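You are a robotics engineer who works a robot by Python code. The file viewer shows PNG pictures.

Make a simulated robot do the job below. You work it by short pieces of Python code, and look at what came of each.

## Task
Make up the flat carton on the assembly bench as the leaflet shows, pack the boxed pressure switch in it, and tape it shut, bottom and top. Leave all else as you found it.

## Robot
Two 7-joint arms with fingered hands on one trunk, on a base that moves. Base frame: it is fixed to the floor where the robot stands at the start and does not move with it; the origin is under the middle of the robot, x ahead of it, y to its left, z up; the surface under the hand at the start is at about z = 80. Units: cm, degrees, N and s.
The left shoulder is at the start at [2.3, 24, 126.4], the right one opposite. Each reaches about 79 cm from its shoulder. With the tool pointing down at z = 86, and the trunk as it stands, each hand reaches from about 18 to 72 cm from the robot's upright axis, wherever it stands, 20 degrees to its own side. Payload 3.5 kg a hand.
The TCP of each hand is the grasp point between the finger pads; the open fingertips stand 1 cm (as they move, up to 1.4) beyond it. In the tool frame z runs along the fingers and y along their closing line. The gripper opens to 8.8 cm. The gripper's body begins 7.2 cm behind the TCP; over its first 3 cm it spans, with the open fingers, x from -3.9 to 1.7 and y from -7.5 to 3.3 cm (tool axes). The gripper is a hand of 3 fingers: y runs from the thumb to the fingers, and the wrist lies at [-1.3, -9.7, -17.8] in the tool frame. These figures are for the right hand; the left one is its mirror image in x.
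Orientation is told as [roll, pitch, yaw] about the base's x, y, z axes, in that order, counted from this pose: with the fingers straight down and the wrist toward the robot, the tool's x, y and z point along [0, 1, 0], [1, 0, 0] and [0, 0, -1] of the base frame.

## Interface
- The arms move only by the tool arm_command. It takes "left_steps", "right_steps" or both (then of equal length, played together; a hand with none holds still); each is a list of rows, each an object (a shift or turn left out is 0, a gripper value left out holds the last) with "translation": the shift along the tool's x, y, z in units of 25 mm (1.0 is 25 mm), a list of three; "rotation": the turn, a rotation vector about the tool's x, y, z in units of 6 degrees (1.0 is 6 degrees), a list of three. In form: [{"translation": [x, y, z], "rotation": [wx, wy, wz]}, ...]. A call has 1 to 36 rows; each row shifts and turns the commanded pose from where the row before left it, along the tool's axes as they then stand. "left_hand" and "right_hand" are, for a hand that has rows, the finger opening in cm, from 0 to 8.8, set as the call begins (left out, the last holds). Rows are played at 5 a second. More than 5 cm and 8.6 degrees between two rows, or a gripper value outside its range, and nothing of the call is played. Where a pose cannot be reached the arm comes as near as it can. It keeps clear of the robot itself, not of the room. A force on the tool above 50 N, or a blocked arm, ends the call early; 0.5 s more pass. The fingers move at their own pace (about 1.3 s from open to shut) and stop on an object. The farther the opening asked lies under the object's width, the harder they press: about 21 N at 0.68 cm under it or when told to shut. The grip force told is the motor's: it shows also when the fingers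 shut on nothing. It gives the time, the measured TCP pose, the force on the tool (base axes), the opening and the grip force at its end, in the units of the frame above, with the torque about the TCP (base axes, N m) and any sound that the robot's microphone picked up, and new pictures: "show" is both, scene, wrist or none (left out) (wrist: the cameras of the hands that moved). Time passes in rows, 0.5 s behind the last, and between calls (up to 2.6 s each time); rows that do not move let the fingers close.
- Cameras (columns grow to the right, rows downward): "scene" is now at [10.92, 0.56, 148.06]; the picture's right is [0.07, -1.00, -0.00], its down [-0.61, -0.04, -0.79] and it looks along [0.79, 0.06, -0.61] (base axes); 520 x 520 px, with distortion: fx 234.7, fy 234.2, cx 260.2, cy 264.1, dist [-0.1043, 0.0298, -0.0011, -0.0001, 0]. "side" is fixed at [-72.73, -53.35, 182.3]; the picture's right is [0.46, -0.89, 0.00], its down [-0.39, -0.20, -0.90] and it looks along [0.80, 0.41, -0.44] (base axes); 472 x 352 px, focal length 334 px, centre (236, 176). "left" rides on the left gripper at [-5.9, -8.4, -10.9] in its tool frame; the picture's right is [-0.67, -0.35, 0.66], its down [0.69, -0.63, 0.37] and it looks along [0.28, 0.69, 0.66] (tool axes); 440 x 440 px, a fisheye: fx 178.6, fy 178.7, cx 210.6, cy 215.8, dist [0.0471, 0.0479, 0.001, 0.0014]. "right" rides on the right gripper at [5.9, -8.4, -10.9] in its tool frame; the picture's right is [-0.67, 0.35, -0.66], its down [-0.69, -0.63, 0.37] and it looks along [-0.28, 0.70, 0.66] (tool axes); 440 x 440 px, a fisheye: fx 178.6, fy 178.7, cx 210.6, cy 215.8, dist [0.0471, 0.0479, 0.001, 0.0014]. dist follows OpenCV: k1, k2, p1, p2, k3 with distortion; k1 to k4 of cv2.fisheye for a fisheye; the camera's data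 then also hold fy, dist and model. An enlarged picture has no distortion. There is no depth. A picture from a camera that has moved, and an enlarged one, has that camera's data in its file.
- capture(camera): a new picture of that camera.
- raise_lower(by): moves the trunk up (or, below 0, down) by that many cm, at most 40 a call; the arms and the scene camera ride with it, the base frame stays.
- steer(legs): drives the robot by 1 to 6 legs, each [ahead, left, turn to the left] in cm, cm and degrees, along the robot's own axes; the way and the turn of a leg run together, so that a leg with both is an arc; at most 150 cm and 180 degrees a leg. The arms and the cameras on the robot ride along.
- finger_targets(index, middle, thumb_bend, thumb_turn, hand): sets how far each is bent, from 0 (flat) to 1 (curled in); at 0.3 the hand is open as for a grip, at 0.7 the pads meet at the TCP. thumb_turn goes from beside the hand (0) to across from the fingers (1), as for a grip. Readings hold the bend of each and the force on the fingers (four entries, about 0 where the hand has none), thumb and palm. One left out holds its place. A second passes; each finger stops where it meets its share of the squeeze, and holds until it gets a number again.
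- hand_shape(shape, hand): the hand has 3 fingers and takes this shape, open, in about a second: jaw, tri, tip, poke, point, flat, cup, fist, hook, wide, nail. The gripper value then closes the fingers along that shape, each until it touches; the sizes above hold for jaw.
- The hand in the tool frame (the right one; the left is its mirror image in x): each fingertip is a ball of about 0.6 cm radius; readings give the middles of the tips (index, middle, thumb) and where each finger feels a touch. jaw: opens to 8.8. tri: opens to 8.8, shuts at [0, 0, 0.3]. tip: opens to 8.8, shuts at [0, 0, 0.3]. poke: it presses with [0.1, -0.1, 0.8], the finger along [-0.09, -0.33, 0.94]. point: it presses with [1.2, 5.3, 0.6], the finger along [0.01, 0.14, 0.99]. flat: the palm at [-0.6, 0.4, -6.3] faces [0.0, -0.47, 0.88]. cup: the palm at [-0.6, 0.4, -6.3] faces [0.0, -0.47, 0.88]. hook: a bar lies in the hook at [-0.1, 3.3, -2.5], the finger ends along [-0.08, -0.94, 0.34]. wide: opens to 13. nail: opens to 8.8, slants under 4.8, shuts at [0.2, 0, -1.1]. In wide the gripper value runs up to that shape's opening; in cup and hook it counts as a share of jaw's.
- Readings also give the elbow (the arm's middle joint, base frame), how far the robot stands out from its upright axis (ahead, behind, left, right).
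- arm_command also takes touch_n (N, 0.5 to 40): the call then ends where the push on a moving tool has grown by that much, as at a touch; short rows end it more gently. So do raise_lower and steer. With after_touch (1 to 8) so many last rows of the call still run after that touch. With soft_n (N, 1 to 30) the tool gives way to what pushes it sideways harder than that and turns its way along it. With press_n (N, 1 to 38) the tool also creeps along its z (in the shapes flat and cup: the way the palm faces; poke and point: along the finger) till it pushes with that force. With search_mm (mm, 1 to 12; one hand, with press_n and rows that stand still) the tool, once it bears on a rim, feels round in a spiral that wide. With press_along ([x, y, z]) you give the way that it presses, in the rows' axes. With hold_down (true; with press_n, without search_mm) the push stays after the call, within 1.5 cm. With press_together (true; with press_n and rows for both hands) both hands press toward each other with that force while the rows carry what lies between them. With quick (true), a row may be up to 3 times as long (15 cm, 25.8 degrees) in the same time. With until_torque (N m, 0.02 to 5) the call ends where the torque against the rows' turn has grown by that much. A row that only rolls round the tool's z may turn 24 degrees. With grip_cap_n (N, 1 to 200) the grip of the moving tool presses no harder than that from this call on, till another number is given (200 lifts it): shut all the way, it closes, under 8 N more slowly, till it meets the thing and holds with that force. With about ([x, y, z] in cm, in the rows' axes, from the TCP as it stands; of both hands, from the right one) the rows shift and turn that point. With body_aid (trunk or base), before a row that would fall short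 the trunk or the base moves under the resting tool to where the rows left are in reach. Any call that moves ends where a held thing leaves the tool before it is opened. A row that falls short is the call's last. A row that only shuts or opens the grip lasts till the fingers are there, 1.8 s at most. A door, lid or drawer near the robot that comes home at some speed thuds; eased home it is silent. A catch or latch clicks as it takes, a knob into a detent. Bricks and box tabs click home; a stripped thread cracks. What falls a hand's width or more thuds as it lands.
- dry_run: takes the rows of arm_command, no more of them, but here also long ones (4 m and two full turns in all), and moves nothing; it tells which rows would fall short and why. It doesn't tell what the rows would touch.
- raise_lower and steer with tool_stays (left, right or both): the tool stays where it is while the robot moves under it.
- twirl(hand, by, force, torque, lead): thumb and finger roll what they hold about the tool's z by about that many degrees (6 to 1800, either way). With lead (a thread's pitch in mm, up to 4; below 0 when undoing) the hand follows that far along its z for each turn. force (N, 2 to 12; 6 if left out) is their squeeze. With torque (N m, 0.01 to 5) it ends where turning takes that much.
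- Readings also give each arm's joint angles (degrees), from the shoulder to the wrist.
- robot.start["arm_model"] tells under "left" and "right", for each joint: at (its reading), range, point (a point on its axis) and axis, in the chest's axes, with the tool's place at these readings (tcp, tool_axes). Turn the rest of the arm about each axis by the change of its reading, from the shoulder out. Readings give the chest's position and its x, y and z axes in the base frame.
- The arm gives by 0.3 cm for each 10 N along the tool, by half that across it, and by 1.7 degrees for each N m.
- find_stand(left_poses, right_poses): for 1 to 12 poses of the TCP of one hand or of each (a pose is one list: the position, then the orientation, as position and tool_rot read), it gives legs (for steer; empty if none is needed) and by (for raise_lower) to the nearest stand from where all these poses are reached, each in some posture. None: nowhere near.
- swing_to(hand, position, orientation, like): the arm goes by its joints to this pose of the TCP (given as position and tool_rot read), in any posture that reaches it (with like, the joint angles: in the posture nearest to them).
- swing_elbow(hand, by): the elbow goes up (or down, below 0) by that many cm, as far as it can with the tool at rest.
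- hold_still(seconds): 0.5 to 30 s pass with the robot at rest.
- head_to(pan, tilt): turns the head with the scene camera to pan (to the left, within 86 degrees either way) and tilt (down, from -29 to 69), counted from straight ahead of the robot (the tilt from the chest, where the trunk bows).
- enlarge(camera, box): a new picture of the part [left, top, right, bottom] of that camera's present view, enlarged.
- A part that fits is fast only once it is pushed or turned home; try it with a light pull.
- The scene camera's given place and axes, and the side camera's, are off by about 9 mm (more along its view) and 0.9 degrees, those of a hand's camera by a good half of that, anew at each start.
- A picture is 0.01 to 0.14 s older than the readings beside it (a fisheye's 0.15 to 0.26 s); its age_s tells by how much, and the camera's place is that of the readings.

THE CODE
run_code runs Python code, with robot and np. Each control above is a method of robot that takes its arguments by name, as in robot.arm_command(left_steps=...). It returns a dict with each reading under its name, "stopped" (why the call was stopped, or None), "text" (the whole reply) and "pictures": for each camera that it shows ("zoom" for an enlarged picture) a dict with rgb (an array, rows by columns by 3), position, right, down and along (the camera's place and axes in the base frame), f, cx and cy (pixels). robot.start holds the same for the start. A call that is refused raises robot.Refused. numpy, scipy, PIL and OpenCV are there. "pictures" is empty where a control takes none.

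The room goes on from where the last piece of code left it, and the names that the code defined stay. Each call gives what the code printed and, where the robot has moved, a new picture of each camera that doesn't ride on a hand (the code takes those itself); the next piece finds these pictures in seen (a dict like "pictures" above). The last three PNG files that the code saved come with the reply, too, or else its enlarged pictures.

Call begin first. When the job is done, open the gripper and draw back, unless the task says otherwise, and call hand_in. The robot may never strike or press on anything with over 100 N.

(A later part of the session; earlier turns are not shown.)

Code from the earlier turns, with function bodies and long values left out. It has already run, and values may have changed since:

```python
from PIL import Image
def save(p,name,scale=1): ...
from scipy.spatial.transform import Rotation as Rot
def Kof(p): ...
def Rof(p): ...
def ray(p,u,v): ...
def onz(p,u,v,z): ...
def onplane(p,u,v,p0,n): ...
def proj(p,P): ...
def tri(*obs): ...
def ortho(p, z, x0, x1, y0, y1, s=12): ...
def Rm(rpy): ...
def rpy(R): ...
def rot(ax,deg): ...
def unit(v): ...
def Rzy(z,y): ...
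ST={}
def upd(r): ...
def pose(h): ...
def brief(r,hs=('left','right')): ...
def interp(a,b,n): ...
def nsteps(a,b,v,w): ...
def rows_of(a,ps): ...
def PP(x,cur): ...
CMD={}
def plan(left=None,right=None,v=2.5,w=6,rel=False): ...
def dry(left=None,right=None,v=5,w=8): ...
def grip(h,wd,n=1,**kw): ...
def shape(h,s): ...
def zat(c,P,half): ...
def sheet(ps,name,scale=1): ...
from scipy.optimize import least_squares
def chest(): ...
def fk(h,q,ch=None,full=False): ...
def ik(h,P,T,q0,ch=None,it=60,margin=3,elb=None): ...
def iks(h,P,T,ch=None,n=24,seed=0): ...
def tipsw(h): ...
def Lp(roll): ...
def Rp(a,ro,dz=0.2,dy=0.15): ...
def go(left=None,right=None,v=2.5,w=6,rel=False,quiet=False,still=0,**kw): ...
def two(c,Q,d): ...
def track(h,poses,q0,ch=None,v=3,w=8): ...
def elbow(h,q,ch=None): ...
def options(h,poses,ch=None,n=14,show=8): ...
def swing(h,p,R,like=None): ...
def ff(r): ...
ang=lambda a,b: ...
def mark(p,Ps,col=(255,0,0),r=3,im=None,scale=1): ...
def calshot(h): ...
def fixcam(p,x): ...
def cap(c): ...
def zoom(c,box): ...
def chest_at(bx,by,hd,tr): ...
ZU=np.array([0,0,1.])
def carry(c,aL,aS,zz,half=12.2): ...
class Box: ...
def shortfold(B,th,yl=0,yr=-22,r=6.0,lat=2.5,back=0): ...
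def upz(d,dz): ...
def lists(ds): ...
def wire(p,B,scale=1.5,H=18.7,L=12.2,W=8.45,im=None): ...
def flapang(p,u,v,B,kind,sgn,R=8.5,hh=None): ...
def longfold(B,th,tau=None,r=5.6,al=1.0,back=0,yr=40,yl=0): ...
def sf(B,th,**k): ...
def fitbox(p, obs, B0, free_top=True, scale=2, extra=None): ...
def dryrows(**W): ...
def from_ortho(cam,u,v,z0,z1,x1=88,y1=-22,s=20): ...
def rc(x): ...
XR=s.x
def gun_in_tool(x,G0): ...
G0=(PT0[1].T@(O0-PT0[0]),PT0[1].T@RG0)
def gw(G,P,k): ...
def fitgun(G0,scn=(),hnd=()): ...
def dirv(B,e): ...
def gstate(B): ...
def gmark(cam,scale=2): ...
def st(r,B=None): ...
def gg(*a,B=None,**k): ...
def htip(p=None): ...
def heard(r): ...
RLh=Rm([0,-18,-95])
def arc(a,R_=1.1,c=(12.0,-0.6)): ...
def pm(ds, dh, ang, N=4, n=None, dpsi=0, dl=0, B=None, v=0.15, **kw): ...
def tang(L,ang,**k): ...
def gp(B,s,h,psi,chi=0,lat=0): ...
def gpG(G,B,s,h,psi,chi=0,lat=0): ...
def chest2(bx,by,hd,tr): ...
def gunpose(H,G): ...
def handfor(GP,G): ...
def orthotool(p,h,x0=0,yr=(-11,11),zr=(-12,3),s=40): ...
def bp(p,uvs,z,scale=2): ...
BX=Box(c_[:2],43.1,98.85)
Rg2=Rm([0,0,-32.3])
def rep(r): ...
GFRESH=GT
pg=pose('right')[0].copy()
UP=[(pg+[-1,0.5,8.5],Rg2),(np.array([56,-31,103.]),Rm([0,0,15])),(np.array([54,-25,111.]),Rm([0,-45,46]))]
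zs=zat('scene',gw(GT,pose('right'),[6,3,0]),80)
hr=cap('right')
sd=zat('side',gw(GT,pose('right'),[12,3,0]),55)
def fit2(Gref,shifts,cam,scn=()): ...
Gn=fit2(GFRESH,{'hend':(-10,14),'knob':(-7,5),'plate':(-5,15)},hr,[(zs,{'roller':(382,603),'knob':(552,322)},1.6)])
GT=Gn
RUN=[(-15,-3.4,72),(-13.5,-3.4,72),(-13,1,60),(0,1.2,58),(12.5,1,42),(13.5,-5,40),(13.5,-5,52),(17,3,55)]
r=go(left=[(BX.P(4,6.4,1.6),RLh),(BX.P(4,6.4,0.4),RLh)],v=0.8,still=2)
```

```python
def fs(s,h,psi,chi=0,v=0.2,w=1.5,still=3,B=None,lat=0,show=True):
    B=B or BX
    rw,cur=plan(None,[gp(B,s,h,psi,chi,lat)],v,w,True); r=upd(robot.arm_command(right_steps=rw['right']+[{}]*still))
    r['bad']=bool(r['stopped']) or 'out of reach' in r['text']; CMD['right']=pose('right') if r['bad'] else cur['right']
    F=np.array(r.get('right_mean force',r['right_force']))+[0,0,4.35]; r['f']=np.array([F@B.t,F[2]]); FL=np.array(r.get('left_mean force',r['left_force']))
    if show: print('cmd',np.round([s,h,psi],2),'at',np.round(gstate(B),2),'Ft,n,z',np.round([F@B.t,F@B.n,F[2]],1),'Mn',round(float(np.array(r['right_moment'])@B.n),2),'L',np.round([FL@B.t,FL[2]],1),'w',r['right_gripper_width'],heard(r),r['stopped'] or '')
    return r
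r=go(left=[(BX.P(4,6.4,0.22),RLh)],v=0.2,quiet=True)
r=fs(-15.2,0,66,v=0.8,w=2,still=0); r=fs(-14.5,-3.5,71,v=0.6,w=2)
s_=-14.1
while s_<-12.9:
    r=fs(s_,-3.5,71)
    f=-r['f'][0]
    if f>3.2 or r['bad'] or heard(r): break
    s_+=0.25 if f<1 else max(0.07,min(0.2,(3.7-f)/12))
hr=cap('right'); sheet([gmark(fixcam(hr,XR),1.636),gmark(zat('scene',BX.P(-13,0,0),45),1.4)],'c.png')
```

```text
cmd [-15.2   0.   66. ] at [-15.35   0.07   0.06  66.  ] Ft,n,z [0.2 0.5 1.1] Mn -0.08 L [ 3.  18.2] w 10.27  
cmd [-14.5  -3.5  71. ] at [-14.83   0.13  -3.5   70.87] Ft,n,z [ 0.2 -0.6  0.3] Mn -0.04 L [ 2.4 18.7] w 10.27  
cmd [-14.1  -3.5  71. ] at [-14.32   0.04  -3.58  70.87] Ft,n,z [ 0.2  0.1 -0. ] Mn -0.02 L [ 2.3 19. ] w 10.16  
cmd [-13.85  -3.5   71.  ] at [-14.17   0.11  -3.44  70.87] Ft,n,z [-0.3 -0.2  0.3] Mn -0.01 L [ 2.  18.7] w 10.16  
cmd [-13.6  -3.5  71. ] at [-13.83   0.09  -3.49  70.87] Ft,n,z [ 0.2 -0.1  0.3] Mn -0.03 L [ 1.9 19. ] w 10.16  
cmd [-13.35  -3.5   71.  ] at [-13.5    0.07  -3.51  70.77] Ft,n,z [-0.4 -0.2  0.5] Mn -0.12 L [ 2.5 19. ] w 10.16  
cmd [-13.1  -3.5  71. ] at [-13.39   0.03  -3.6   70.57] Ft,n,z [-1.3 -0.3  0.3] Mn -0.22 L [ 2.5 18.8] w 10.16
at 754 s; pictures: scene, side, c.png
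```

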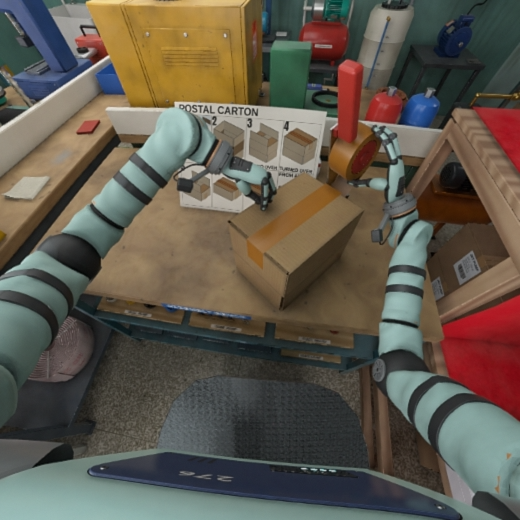

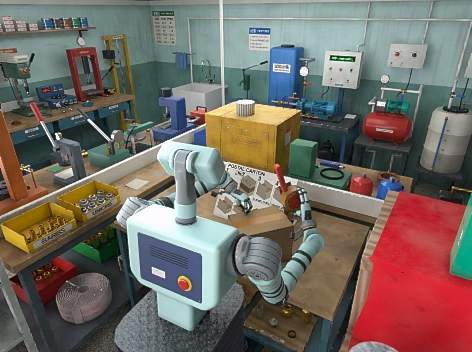

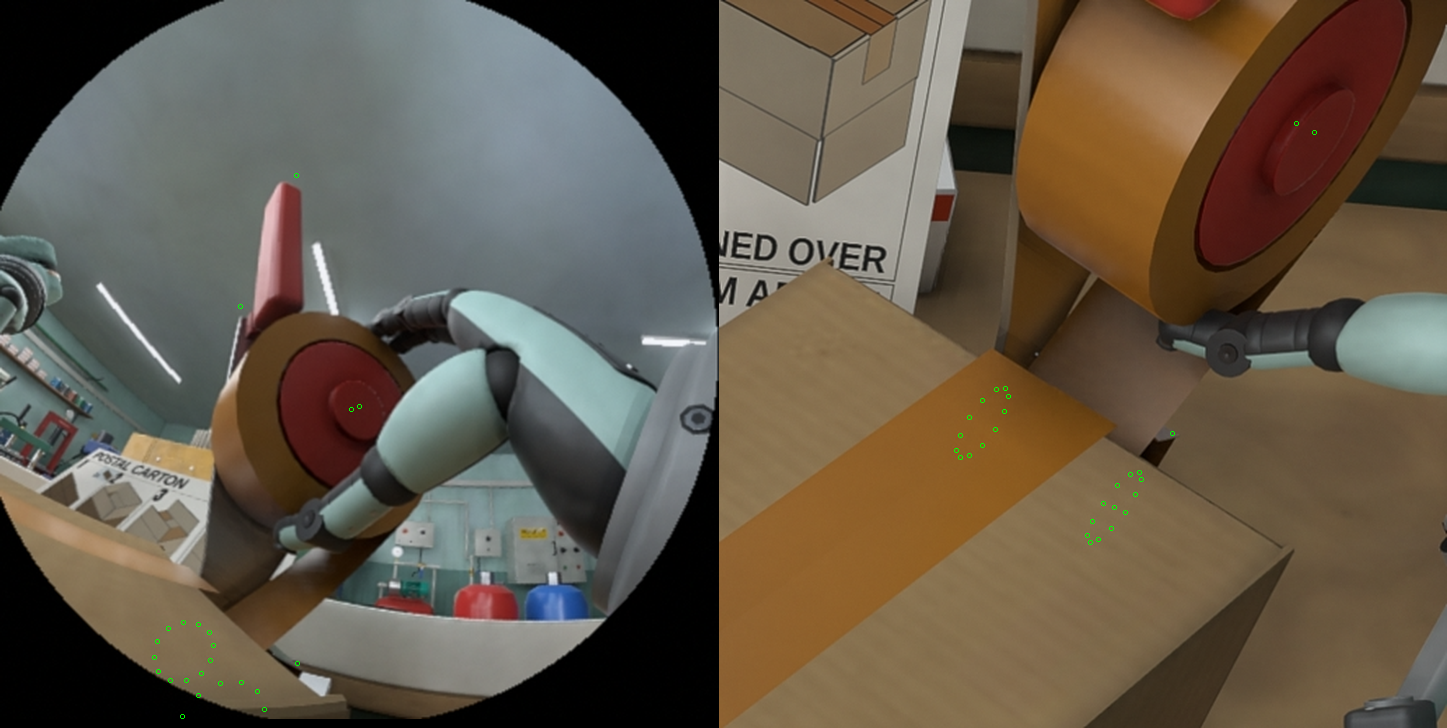

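```python
for s_ in (-12.9,-12.75,-12.6):
    r=fs(s_,-3.5,71); print('   M',np.round([np.array(r['right_moment'])@x for x in (BX.t,BX.n,ZU)],2),r['right_touch'],r['right_finger forces'])
    if -r['f'][0]>3.2 or heard(r): break
hr=cap('right'); sheet([gmark(fixcam(hr,XR),1.636),gmark(zat('scene',BX.P(-13,0,0),45),1.4)],'c.png')
```

```text
cmd [-12.9  -3.5  71. ] at [-13.2    0.04  -3.56  70.27] Ft,n,z [-2.5  0.   0.2] Mn -0.34 L [ 2.9 19.3] w 10.16  
   M [ 0.09 -0.34 -0.01] [[0.38, 5.33, -0.56], [-0.97, 5.12, 0.1], [-0.17, -5.37, -0.96]] [6.6, 9.9, 0.0, 0.1, 18.8, 0.0]
cmd [-12.75  -3.5   71.  ] at [-13.18   0.22  -3.52  70.17] Ft,n,z [-3.7  0.1  0.3] Mn -0.48 L [ 3.5 19.1] w 10.21 heard: rip 
   M [ 0.06 -0.48  0.02] [[0.41, 5.33, -0.59], [-0.95, 5.12, 0.08], [-0.21, -5.4, -0.88]] [6.6, 9.7, 0.0, 0.0, 18.3, 0.1]
at 756 s; pictures: scene, side, c.png
```

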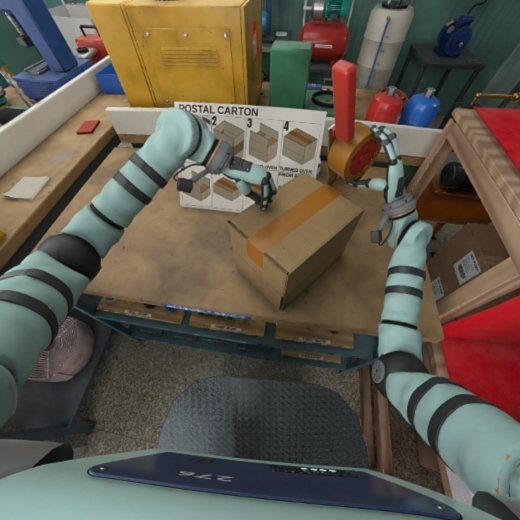

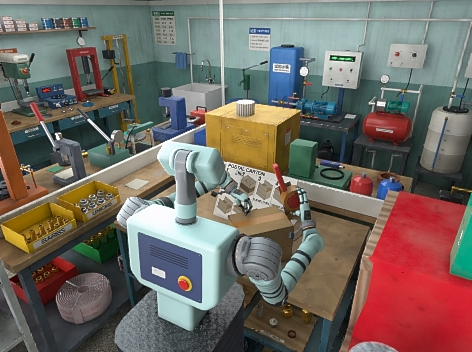

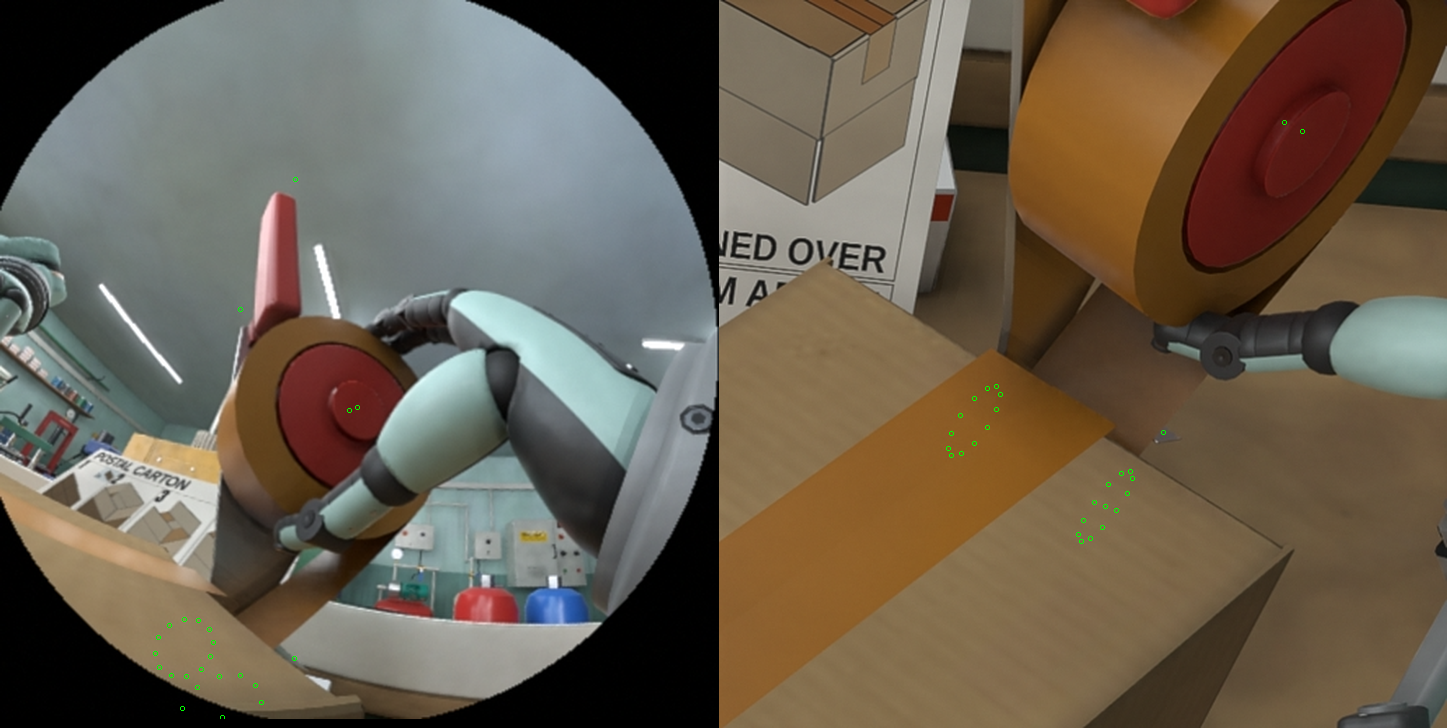

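```python
s_,h_=-12.7,-3.5
for hh,psi in ((-2.5,68),(-1.5,65),(-0.7,62)):
    r=fs(s_,hh,psi,v=0.35,w=1.5,still=2); f=-r['f'][0]; s_+=np.clip((4.1-f)/9,-0.12,0.25); h_=hh
for a in (80,67,54,41,28,15,5):
    ar=np.radians(a); nrm=np.array([-np.sin(ar),np.cos(ar)]); tg=np.array([np.cos(ar),np.sin(ar)])
    Fd=4.2+2*(1-a/90)
    s_,h_=np.array([s_,h_])+0.36*tg
    r=fs(s_,h_,60,v=0.25,w=1.5,still=2); f=r['f']@nrm
    k=9+20*np.cos(ar)**2
    d=np.clip((Fd-f)/k,-0.15,0.3); s_,h_=np.array([s_,h_])-d*nrm
    if 'snap' in heard(r) or r['bad']: break
print(s_,h_)
hr=cap('right'); sheet([gmark(fixcam(hr,XR),1.636),gmark(zat('scene',BX.P(-13,0,0),45),1.4)],'c.png')
```

```text
cmd [-12.7  -2.5  68. ] at [-13.27   0.17  -2.65  67.45] Ft,n,z [-2.7  0.2  0. ] Mn -0.43 L [ 3.1 19.4] w 10.11  
cmd [-12.55  -1.5   65.  ] at [-13.02   0.19  -1.59  64.57] Ft,n,z [-3.5 -0.5 -0.7] Mn -0.37 L [ 3.3 18.4] w 10.18  
cmd [-12.48  -0.7   62.  ] at [-12.9    0.14  -0.67  61.48] Ft,n,z [-2.1  0.1  1.1] Mn -0.29 L [ 2.6 18.9] w 10.1  
cmd [-12.19  -0.35  60.  ] at [-12.73   0.19  -0.36  59.66] Ft,n,z [-3.   0.3  0.1] Mn -0.4 L [ 2.7 19. ] w 10.09  
cmd [-11.9   -0.04  60.  ] at [-12.29   0.12  -0.3   59.42] Ft,n,z [-3.8 -0.7  0.7] Mn -0.51 L [ 3.3 18.8] w 10.21 heard: rip 
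cmd [-11.62   0.22  60.  ] at [-12.06   0.17   0.36  59.2 ] Ft,n,z [-3.8 -0.3  3.8] Mn -0.58 L [ 2.5 18.8] w 10.25 heard: rip 
cmd [-11.37   0.47  60.  ] at [-11.75   0.12   0.64  59.42] Ft,n,z [-3.9  0.3  5.2] Mn -0.51 L [ 2.5 18.9] w 10.24  
cmd [-11.09   0.68  60.  ] at [-11.56   0.19   0.78  59.52] Ft,n,z [-3.8  0.1  3. ] Mn -0.45 L [ 2.9 18.4] w 10.22  
cmd [-10.72   0.73  60.  ] at [-11.14  -0.01   0.95  59.46] Ft,n,z [-3.9  0.5  3.3] Mn -0.55 L [ 2.8 18.9] w 10.21  
cmd [-10.34   0.71  60.  ] at [-10.84   0.06   0.8   59.02] Ft,n,z [-4.  -0.   4.4] Mn -0.56 L [ 2.6 18.9] w 10.14  
-10.33928150958726 0.661712143086251
at 767 s; pictures: scene, side, c.png
```

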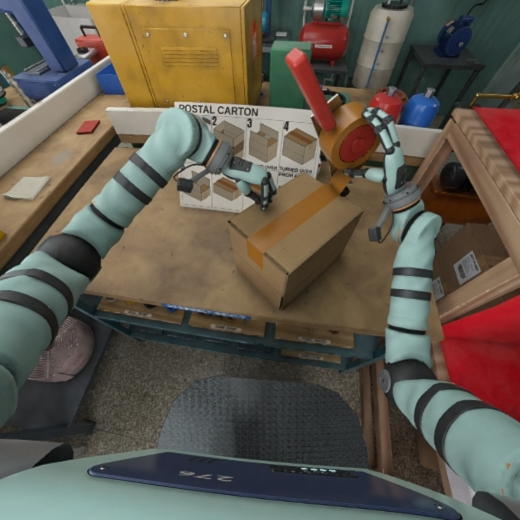

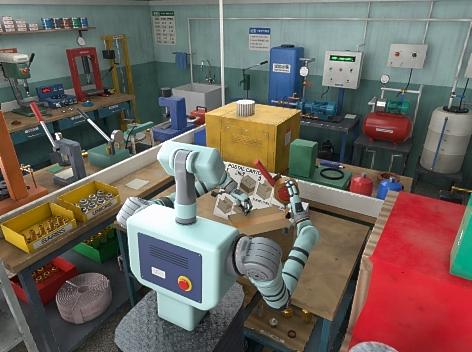

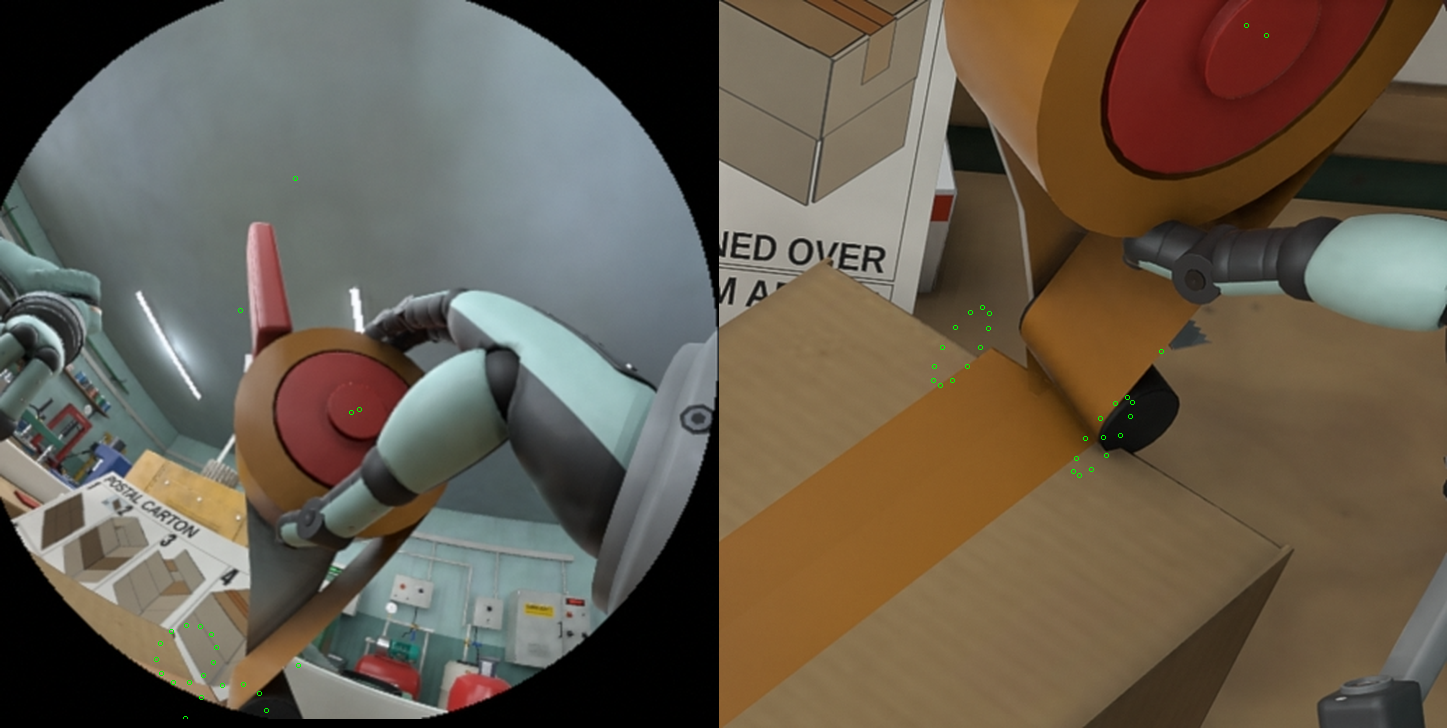

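```python
zs=zat('scene',BX.P(-13,0,5),70); hr=cap('right'); zl=cap('left')
sheet([gmark(zs,2),Image.fromarray(hr['rgb']).resize((720,720))],'c.png')
z45=zat('scene',BX.P(-13,0,0),45)
Gn=fit2(GFRESH,{'hend':(-50,60),'knob':(-5,7),'plate':(0,62)},hr,[(z45,{'roller':(421,410),'knob':(548,35)},1.4)])
print(Gn, np.degrees(Rot.from_matrix(Gn[1]@GFRESH[1].T).as_rotvec()))
Gold=GT; GT=Gn; print(gstate(BX), 'axis',np.round([pose('right')[1]@GT[1][:,2]@x for x in (BX.t,BX.n,ZU)],2))
sheet([gmark(zs,2),gmark(fixcam(hr,XR),1.636)],'b.png')
```

```text
dx [ -2.91   0.07  -0.37 -20.02 -14.17  -7.33] res [ 0.1 -0.3 -0.8  0.4  0.8 -0.5  1.   0.6 -0.4 -0.6 -0.4]
(array([ -3.16, -11.93,   0.87]), array([[ 0.57, -0.71, -0.42],
       [ 0.78,  0.63, -0.01],
       [ 0.27, -0.32,  0.91]])) [  1.72 -24.42  -7.49]
[-13.42  -0.42   0.93  54.26] axis [-0.37  0.93  0.01]
at 767 s; pictures: c.png, b.png
```

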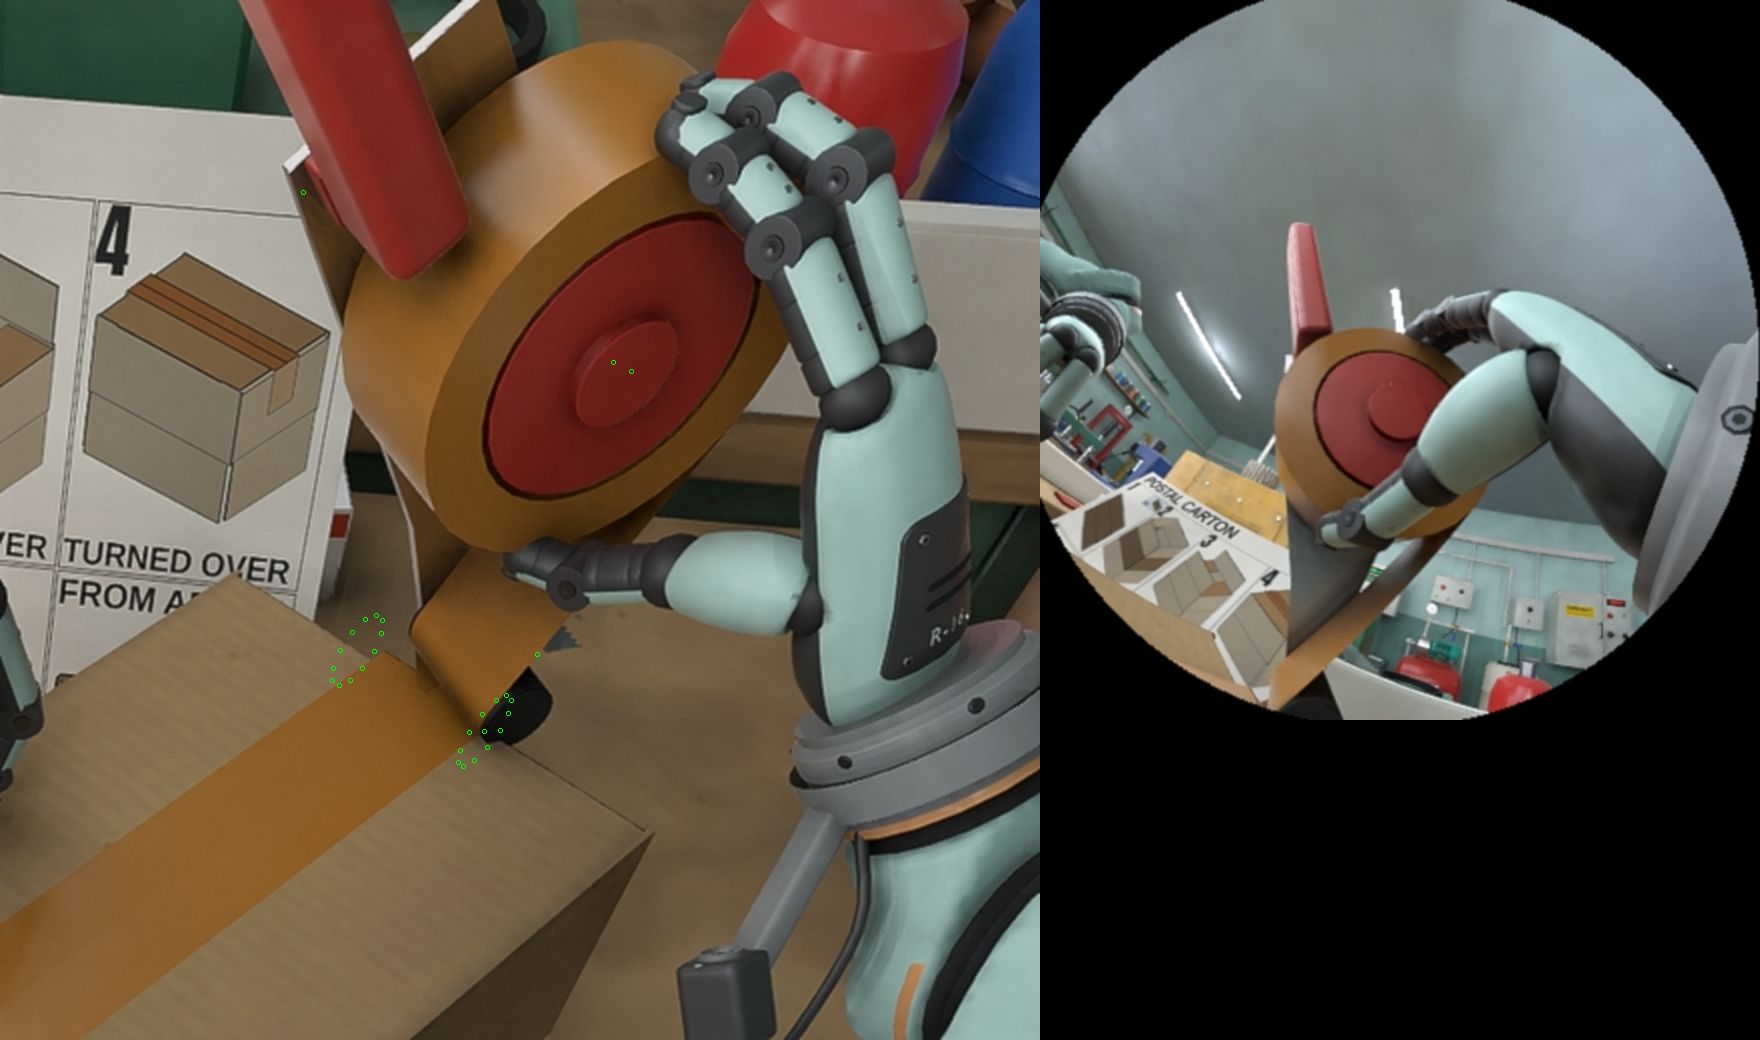

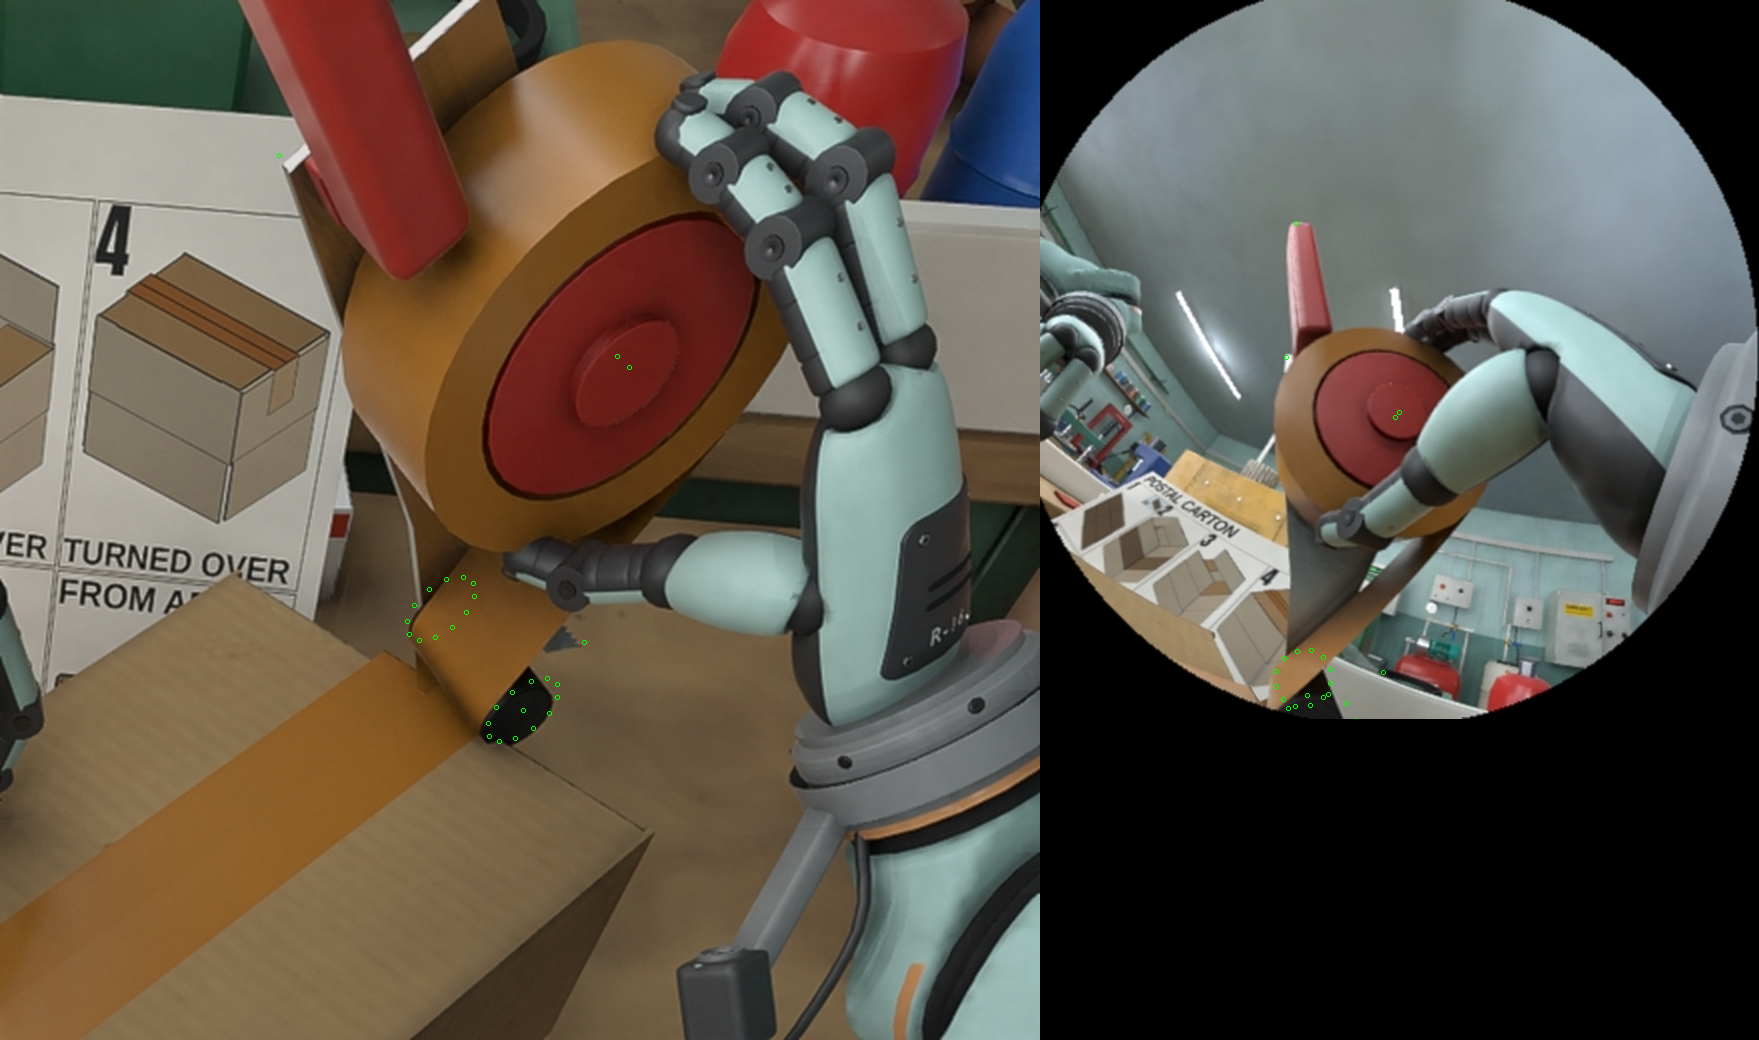

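```python
CMD.clear(); p_,R_=pose('right')
r=go(right=[(p_+[0,0,0.45]-0.2*BX.t,R_)],v=0.2,quiet=True); st(r)
r=fs(-12.3,1.4,57,v=0.4,w=2.5)
r=fs(-11.6,1.3,57,v=0.3)
h_=1.1
for i in range(5):
    r=fs(-11.4,h_,57); f=r['f'][1]
    if f>4.2 or 'snap' in heard(r): break
    h_-=0.2 if f<1 else min(0.2,(5.5-f)/28)
hr=cap('right'); sheet([gmark(fixcam(hr,XR),1.636),gmark(zat('scene',BX.P(-12,0,0),40),1.4)],'c.png')
```

```text
gun [-13.29  -0.43   1.34  55.11] F t,n,z [0.13 0.43 6.5 ] M [ 0.02 -0.03  0.02] L [ 0.91  0.38 17.2 ] touch [[0.45, 5.39, -0.32], [-1.11, 5.23, 0.1], [0.69, -5.15, -0.62]] elb [ 11. -26.  91.]
cmd [-12.3   1.4  57. ] at [-12.11  -0.01   1.23  57.7 ] Ft,n,z [-0.   0.3  0.5] Mn -0.1 L [ 1.9 19. ] w 10.28  
cmd [-11.6   1.3  57. ] at [-11.38   0.09   1.1   57.48] Ft,n,z [-0.5  0.2  6.6] Mn -0.11 L [ 0.7 18.6] w 10.21  
cmd [-11.4   1.1  57. ] at [-11.16   0.08   1.14  57.37] Ft,n,z [-0.5  0.2  9.3] Mn -0.16 L [-0.1 18.2] w 10.22
at 773 s; pictures: scene, side, c.png
```

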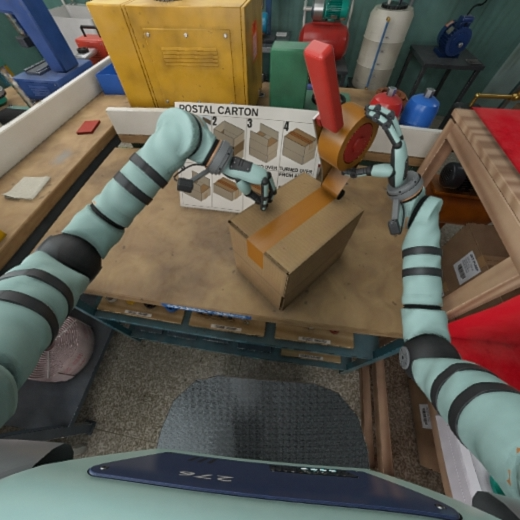

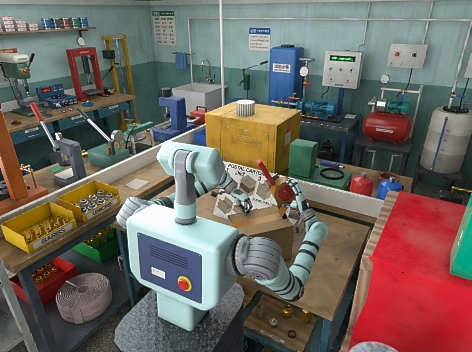

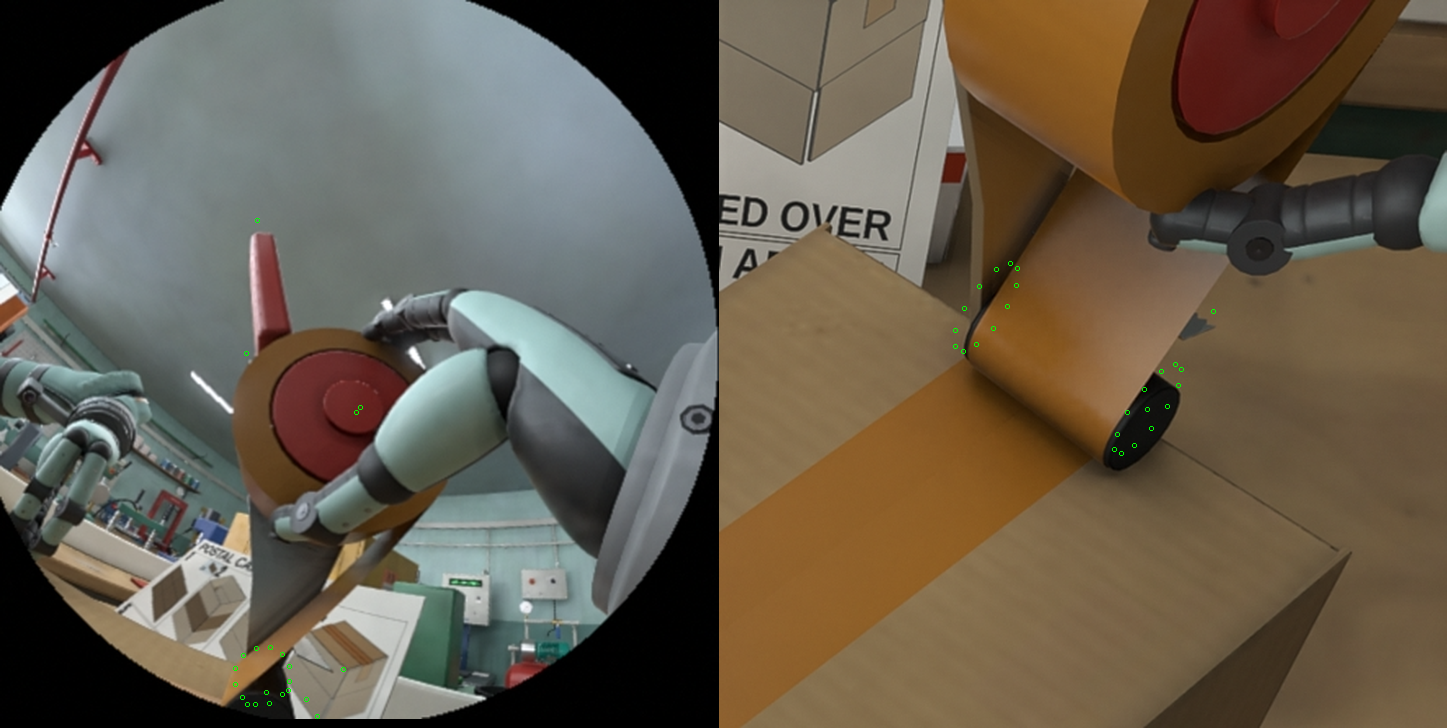

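```python
rep(r)
h_=1.28
for s_ in (-8,-3,2,7,10.3):
    r=fs(s_,h_,57,v=0.55,still=2,lat=0.35); f=r['f'][1]; h_-=np.clip((6.5-f)/28,-0.15,0.2)
    if 'snap' in heard(r) or r['bad']: break
rep(r)
hr=cap('right'); sheet([gmark(fixcam(hr,XR),1.636),gmark(zat('scene',BX.P(10,0,3),50),1.4)],'c.png'); sheet([gmark(zat('left',BX.P(11,0,0.5),70),1.7)],'b.png')
```

```text
w 10.22 [4.8, 12.4, 0.0, 0.0, 12.0, 0.1] tips [[0.57, 5.45, -0.17], [-0.94, 5.64, 0.09], [0.13, -5.63, -0.21]] touch [[0.46, 5.39, -0.21], [-0.91, 5.37, 0.14], [0.01, -5.17, -0.55]] F [0.5, -0.6, 5.8] [47.17, -13.82, 112.09]
cmd [-8.    1.28 57.  ] at [-7.74  0.37  1.22 57.59] Ft,n,z [0.1 0.1 2.9] Mn -0.05 L [ 1.1 18.4] w 10.22 heard: rip 
cmd [-3.    1.15 57.  ] at [-2.76  0.47  1.16 57.49] Ft,n,z [-0.3 -0.1  3.8] Mn -0.09 L [ 0.7 18.4] w 10.22 heard: rip 
cmd [ 2.    1.06 57.  ] at [ 2.27  0.51  1.28 57.69] Ft,n,z [-0.2  0.3  3.5] Mn -0.09 L [ 0.8 18.3] w 10.22 heard: snap, rip 
w 10.22 [4.1, 11.7, 0.0, 0.1, 16.6, 0.0] tips [[0.57, 5.45, -0.17], [-0.94, 5.64, 0.09], [0.03, -5.56, -0.2]] touch [[0.42, 5.3, -0.22], [-0.9, 5.33, 0.11], [0.02, -5.18, -0.51]] F [-0.5, -0.3, 0.2] [37.74, -4.35, 112.25]
at 780 s; pictures: scene, side, c.png, b.png
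```

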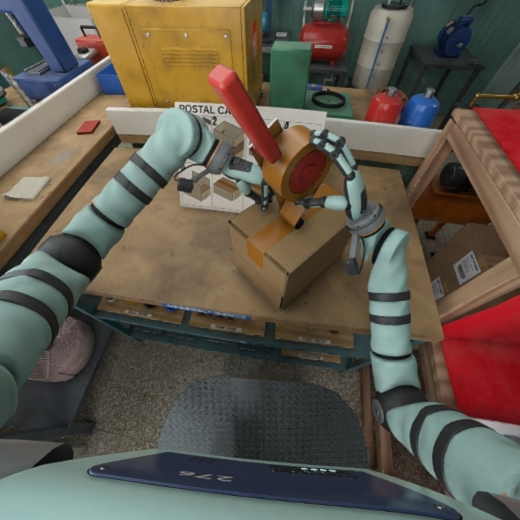

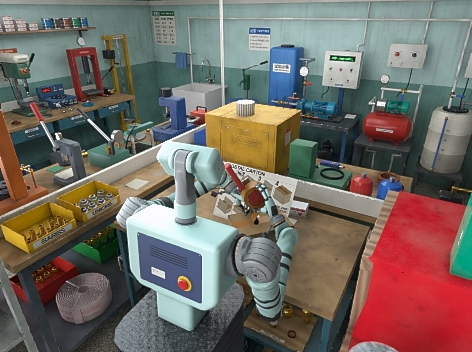

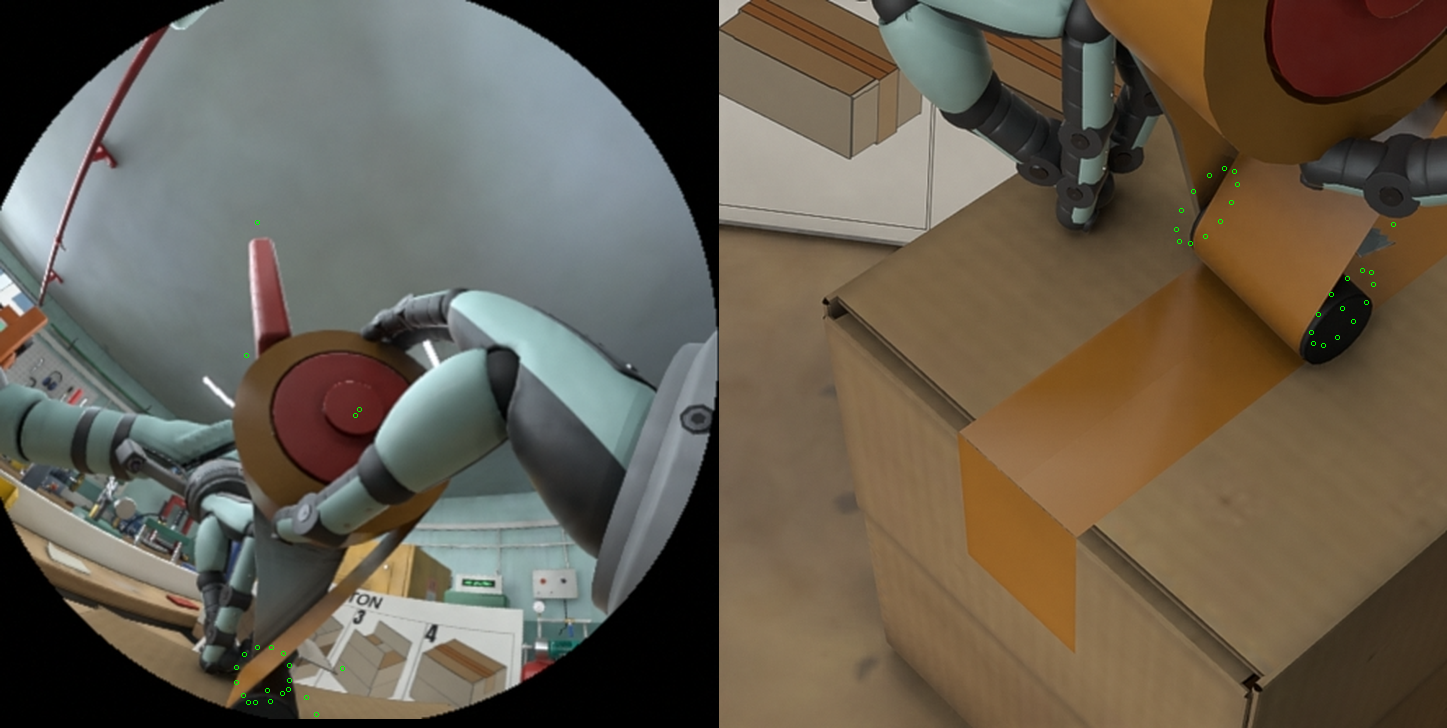

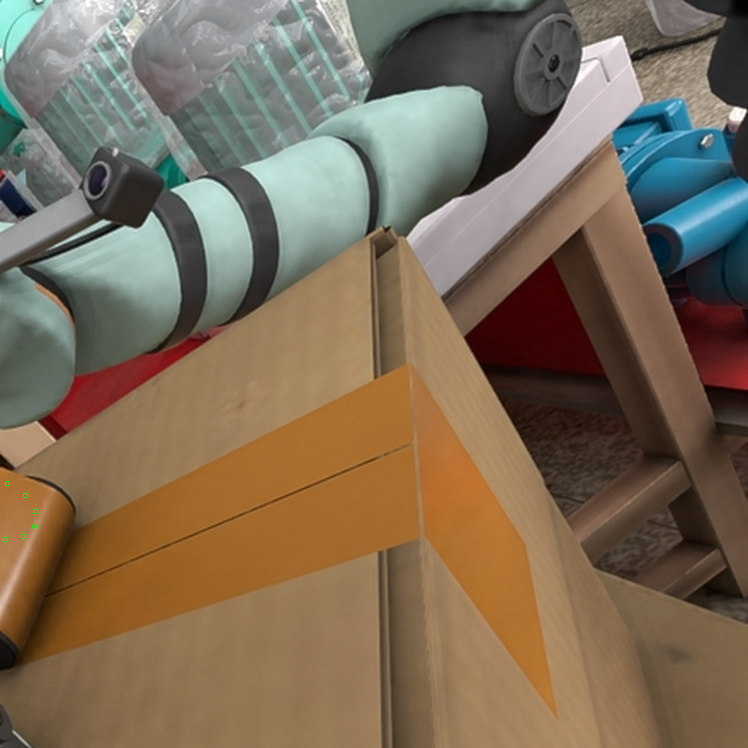

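```python
r=fs(2.5,0.9,57,lat=0.6)
r=pm(4,0,0,N=8,v=0.4,dl=0.1); print(r['right_force'])
r=pm(4,0,0,N=8,v=0.4); print(r['right_force']); rep(r)
hr=cap('right'); sheet([gmark(fixcam(hr,XR),1.636),gmark(zat('left',BX.P(11,0,0.5),70),1.636)],'c.png')
```

```text
cmd [ 2.5  0.9 57. ] at [ 2.84  0.61  1.07 57.49] Ft,n,z [-0.4  0.1  7.6] Mn -0.18 L [ 0.4 18.1] w 10.21  
gun [ 6.74  0.81  0.99 57.27] F t,n,z [-0.99  0.11 12.7 ] M [ 0.02 -0.27  0.01] L [-0.92 -0.1  17.2 ] touch [[0.32, 5.5, -0.32], [-0.91, 5.48, 0.03], [-0.04, -5.1, -0.46]] elb [  4. -23.  89.]
  > heard: rip
[0.8, -0.6, 8.4]
gun [10.88  0.81  1.02 57.27] F t,n,z [-1.46 -0.69 11.4 ] M [-0.04 -0.23 -0.02] L [-0.69 -0.45 18.2 ] touch [[0.34, 5.49, -0.17], [-0.94, 5.45, 0.09], [0.0, -5.17, -0.5]] elb [  2. -21.  89.]
  > heard: rip, rip
[0.6, -1.5, 7.1]
w 10.19 [5.8, 12.8, 0.1, 0.0, 11.1, 0.0] tips [[0.39, 5.43, -0.21], [-0.91, 5.76, 0.09], [0.05, -5.56, -0.16]] touch [[0.34, 5.49, -0.17], [-0.94, 5.45, 0.09], [0.0, -5.17, -0.5]] F [0.6, -1.5, 7.1] [31.57, 1.79, 111.97]
at 786 s; pictures: scene, side, c.png
```

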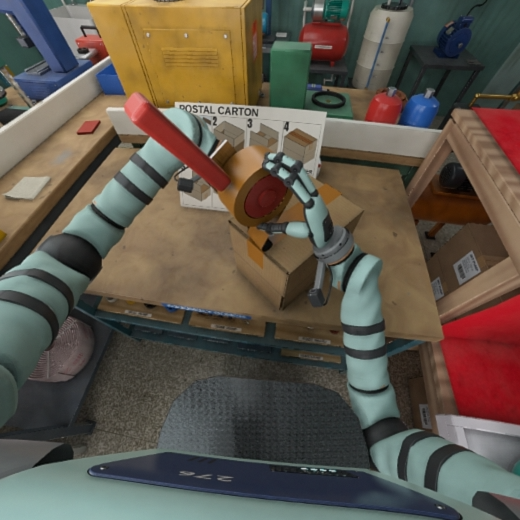

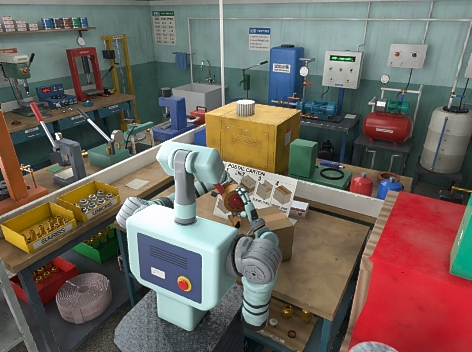

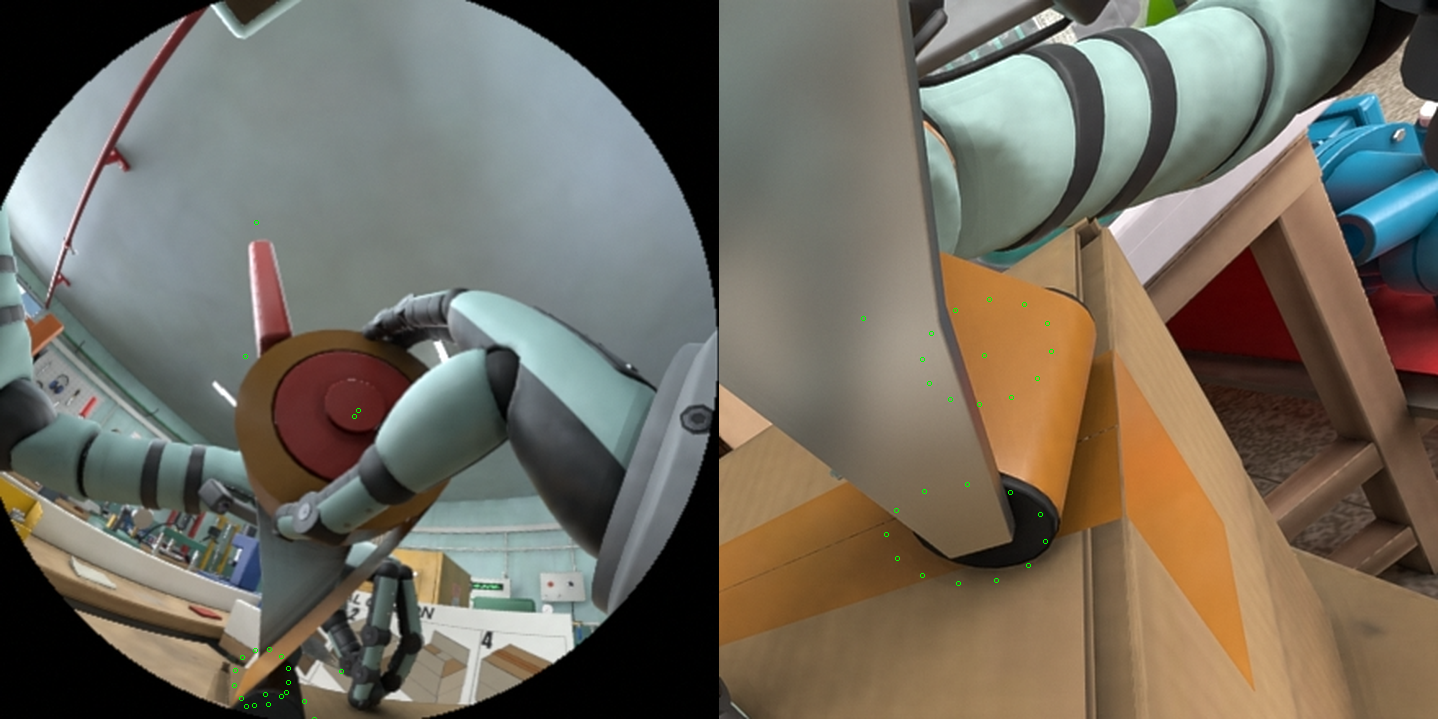

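```python
zs=zat('scene',gw(GT,pose('right'),[13,3,0]),100); hr=cap('right'); sd=zat('side',gw(GT,pose('right'),[15,3,0]),45)
sheet([gmark(zs,2),gmark(fixcam(hr,XR),1.636)],'c.png'); sheet([gmark(sd,2)],'b.png')
```

```text
at 786 s; pictures: c.png, b.png
```

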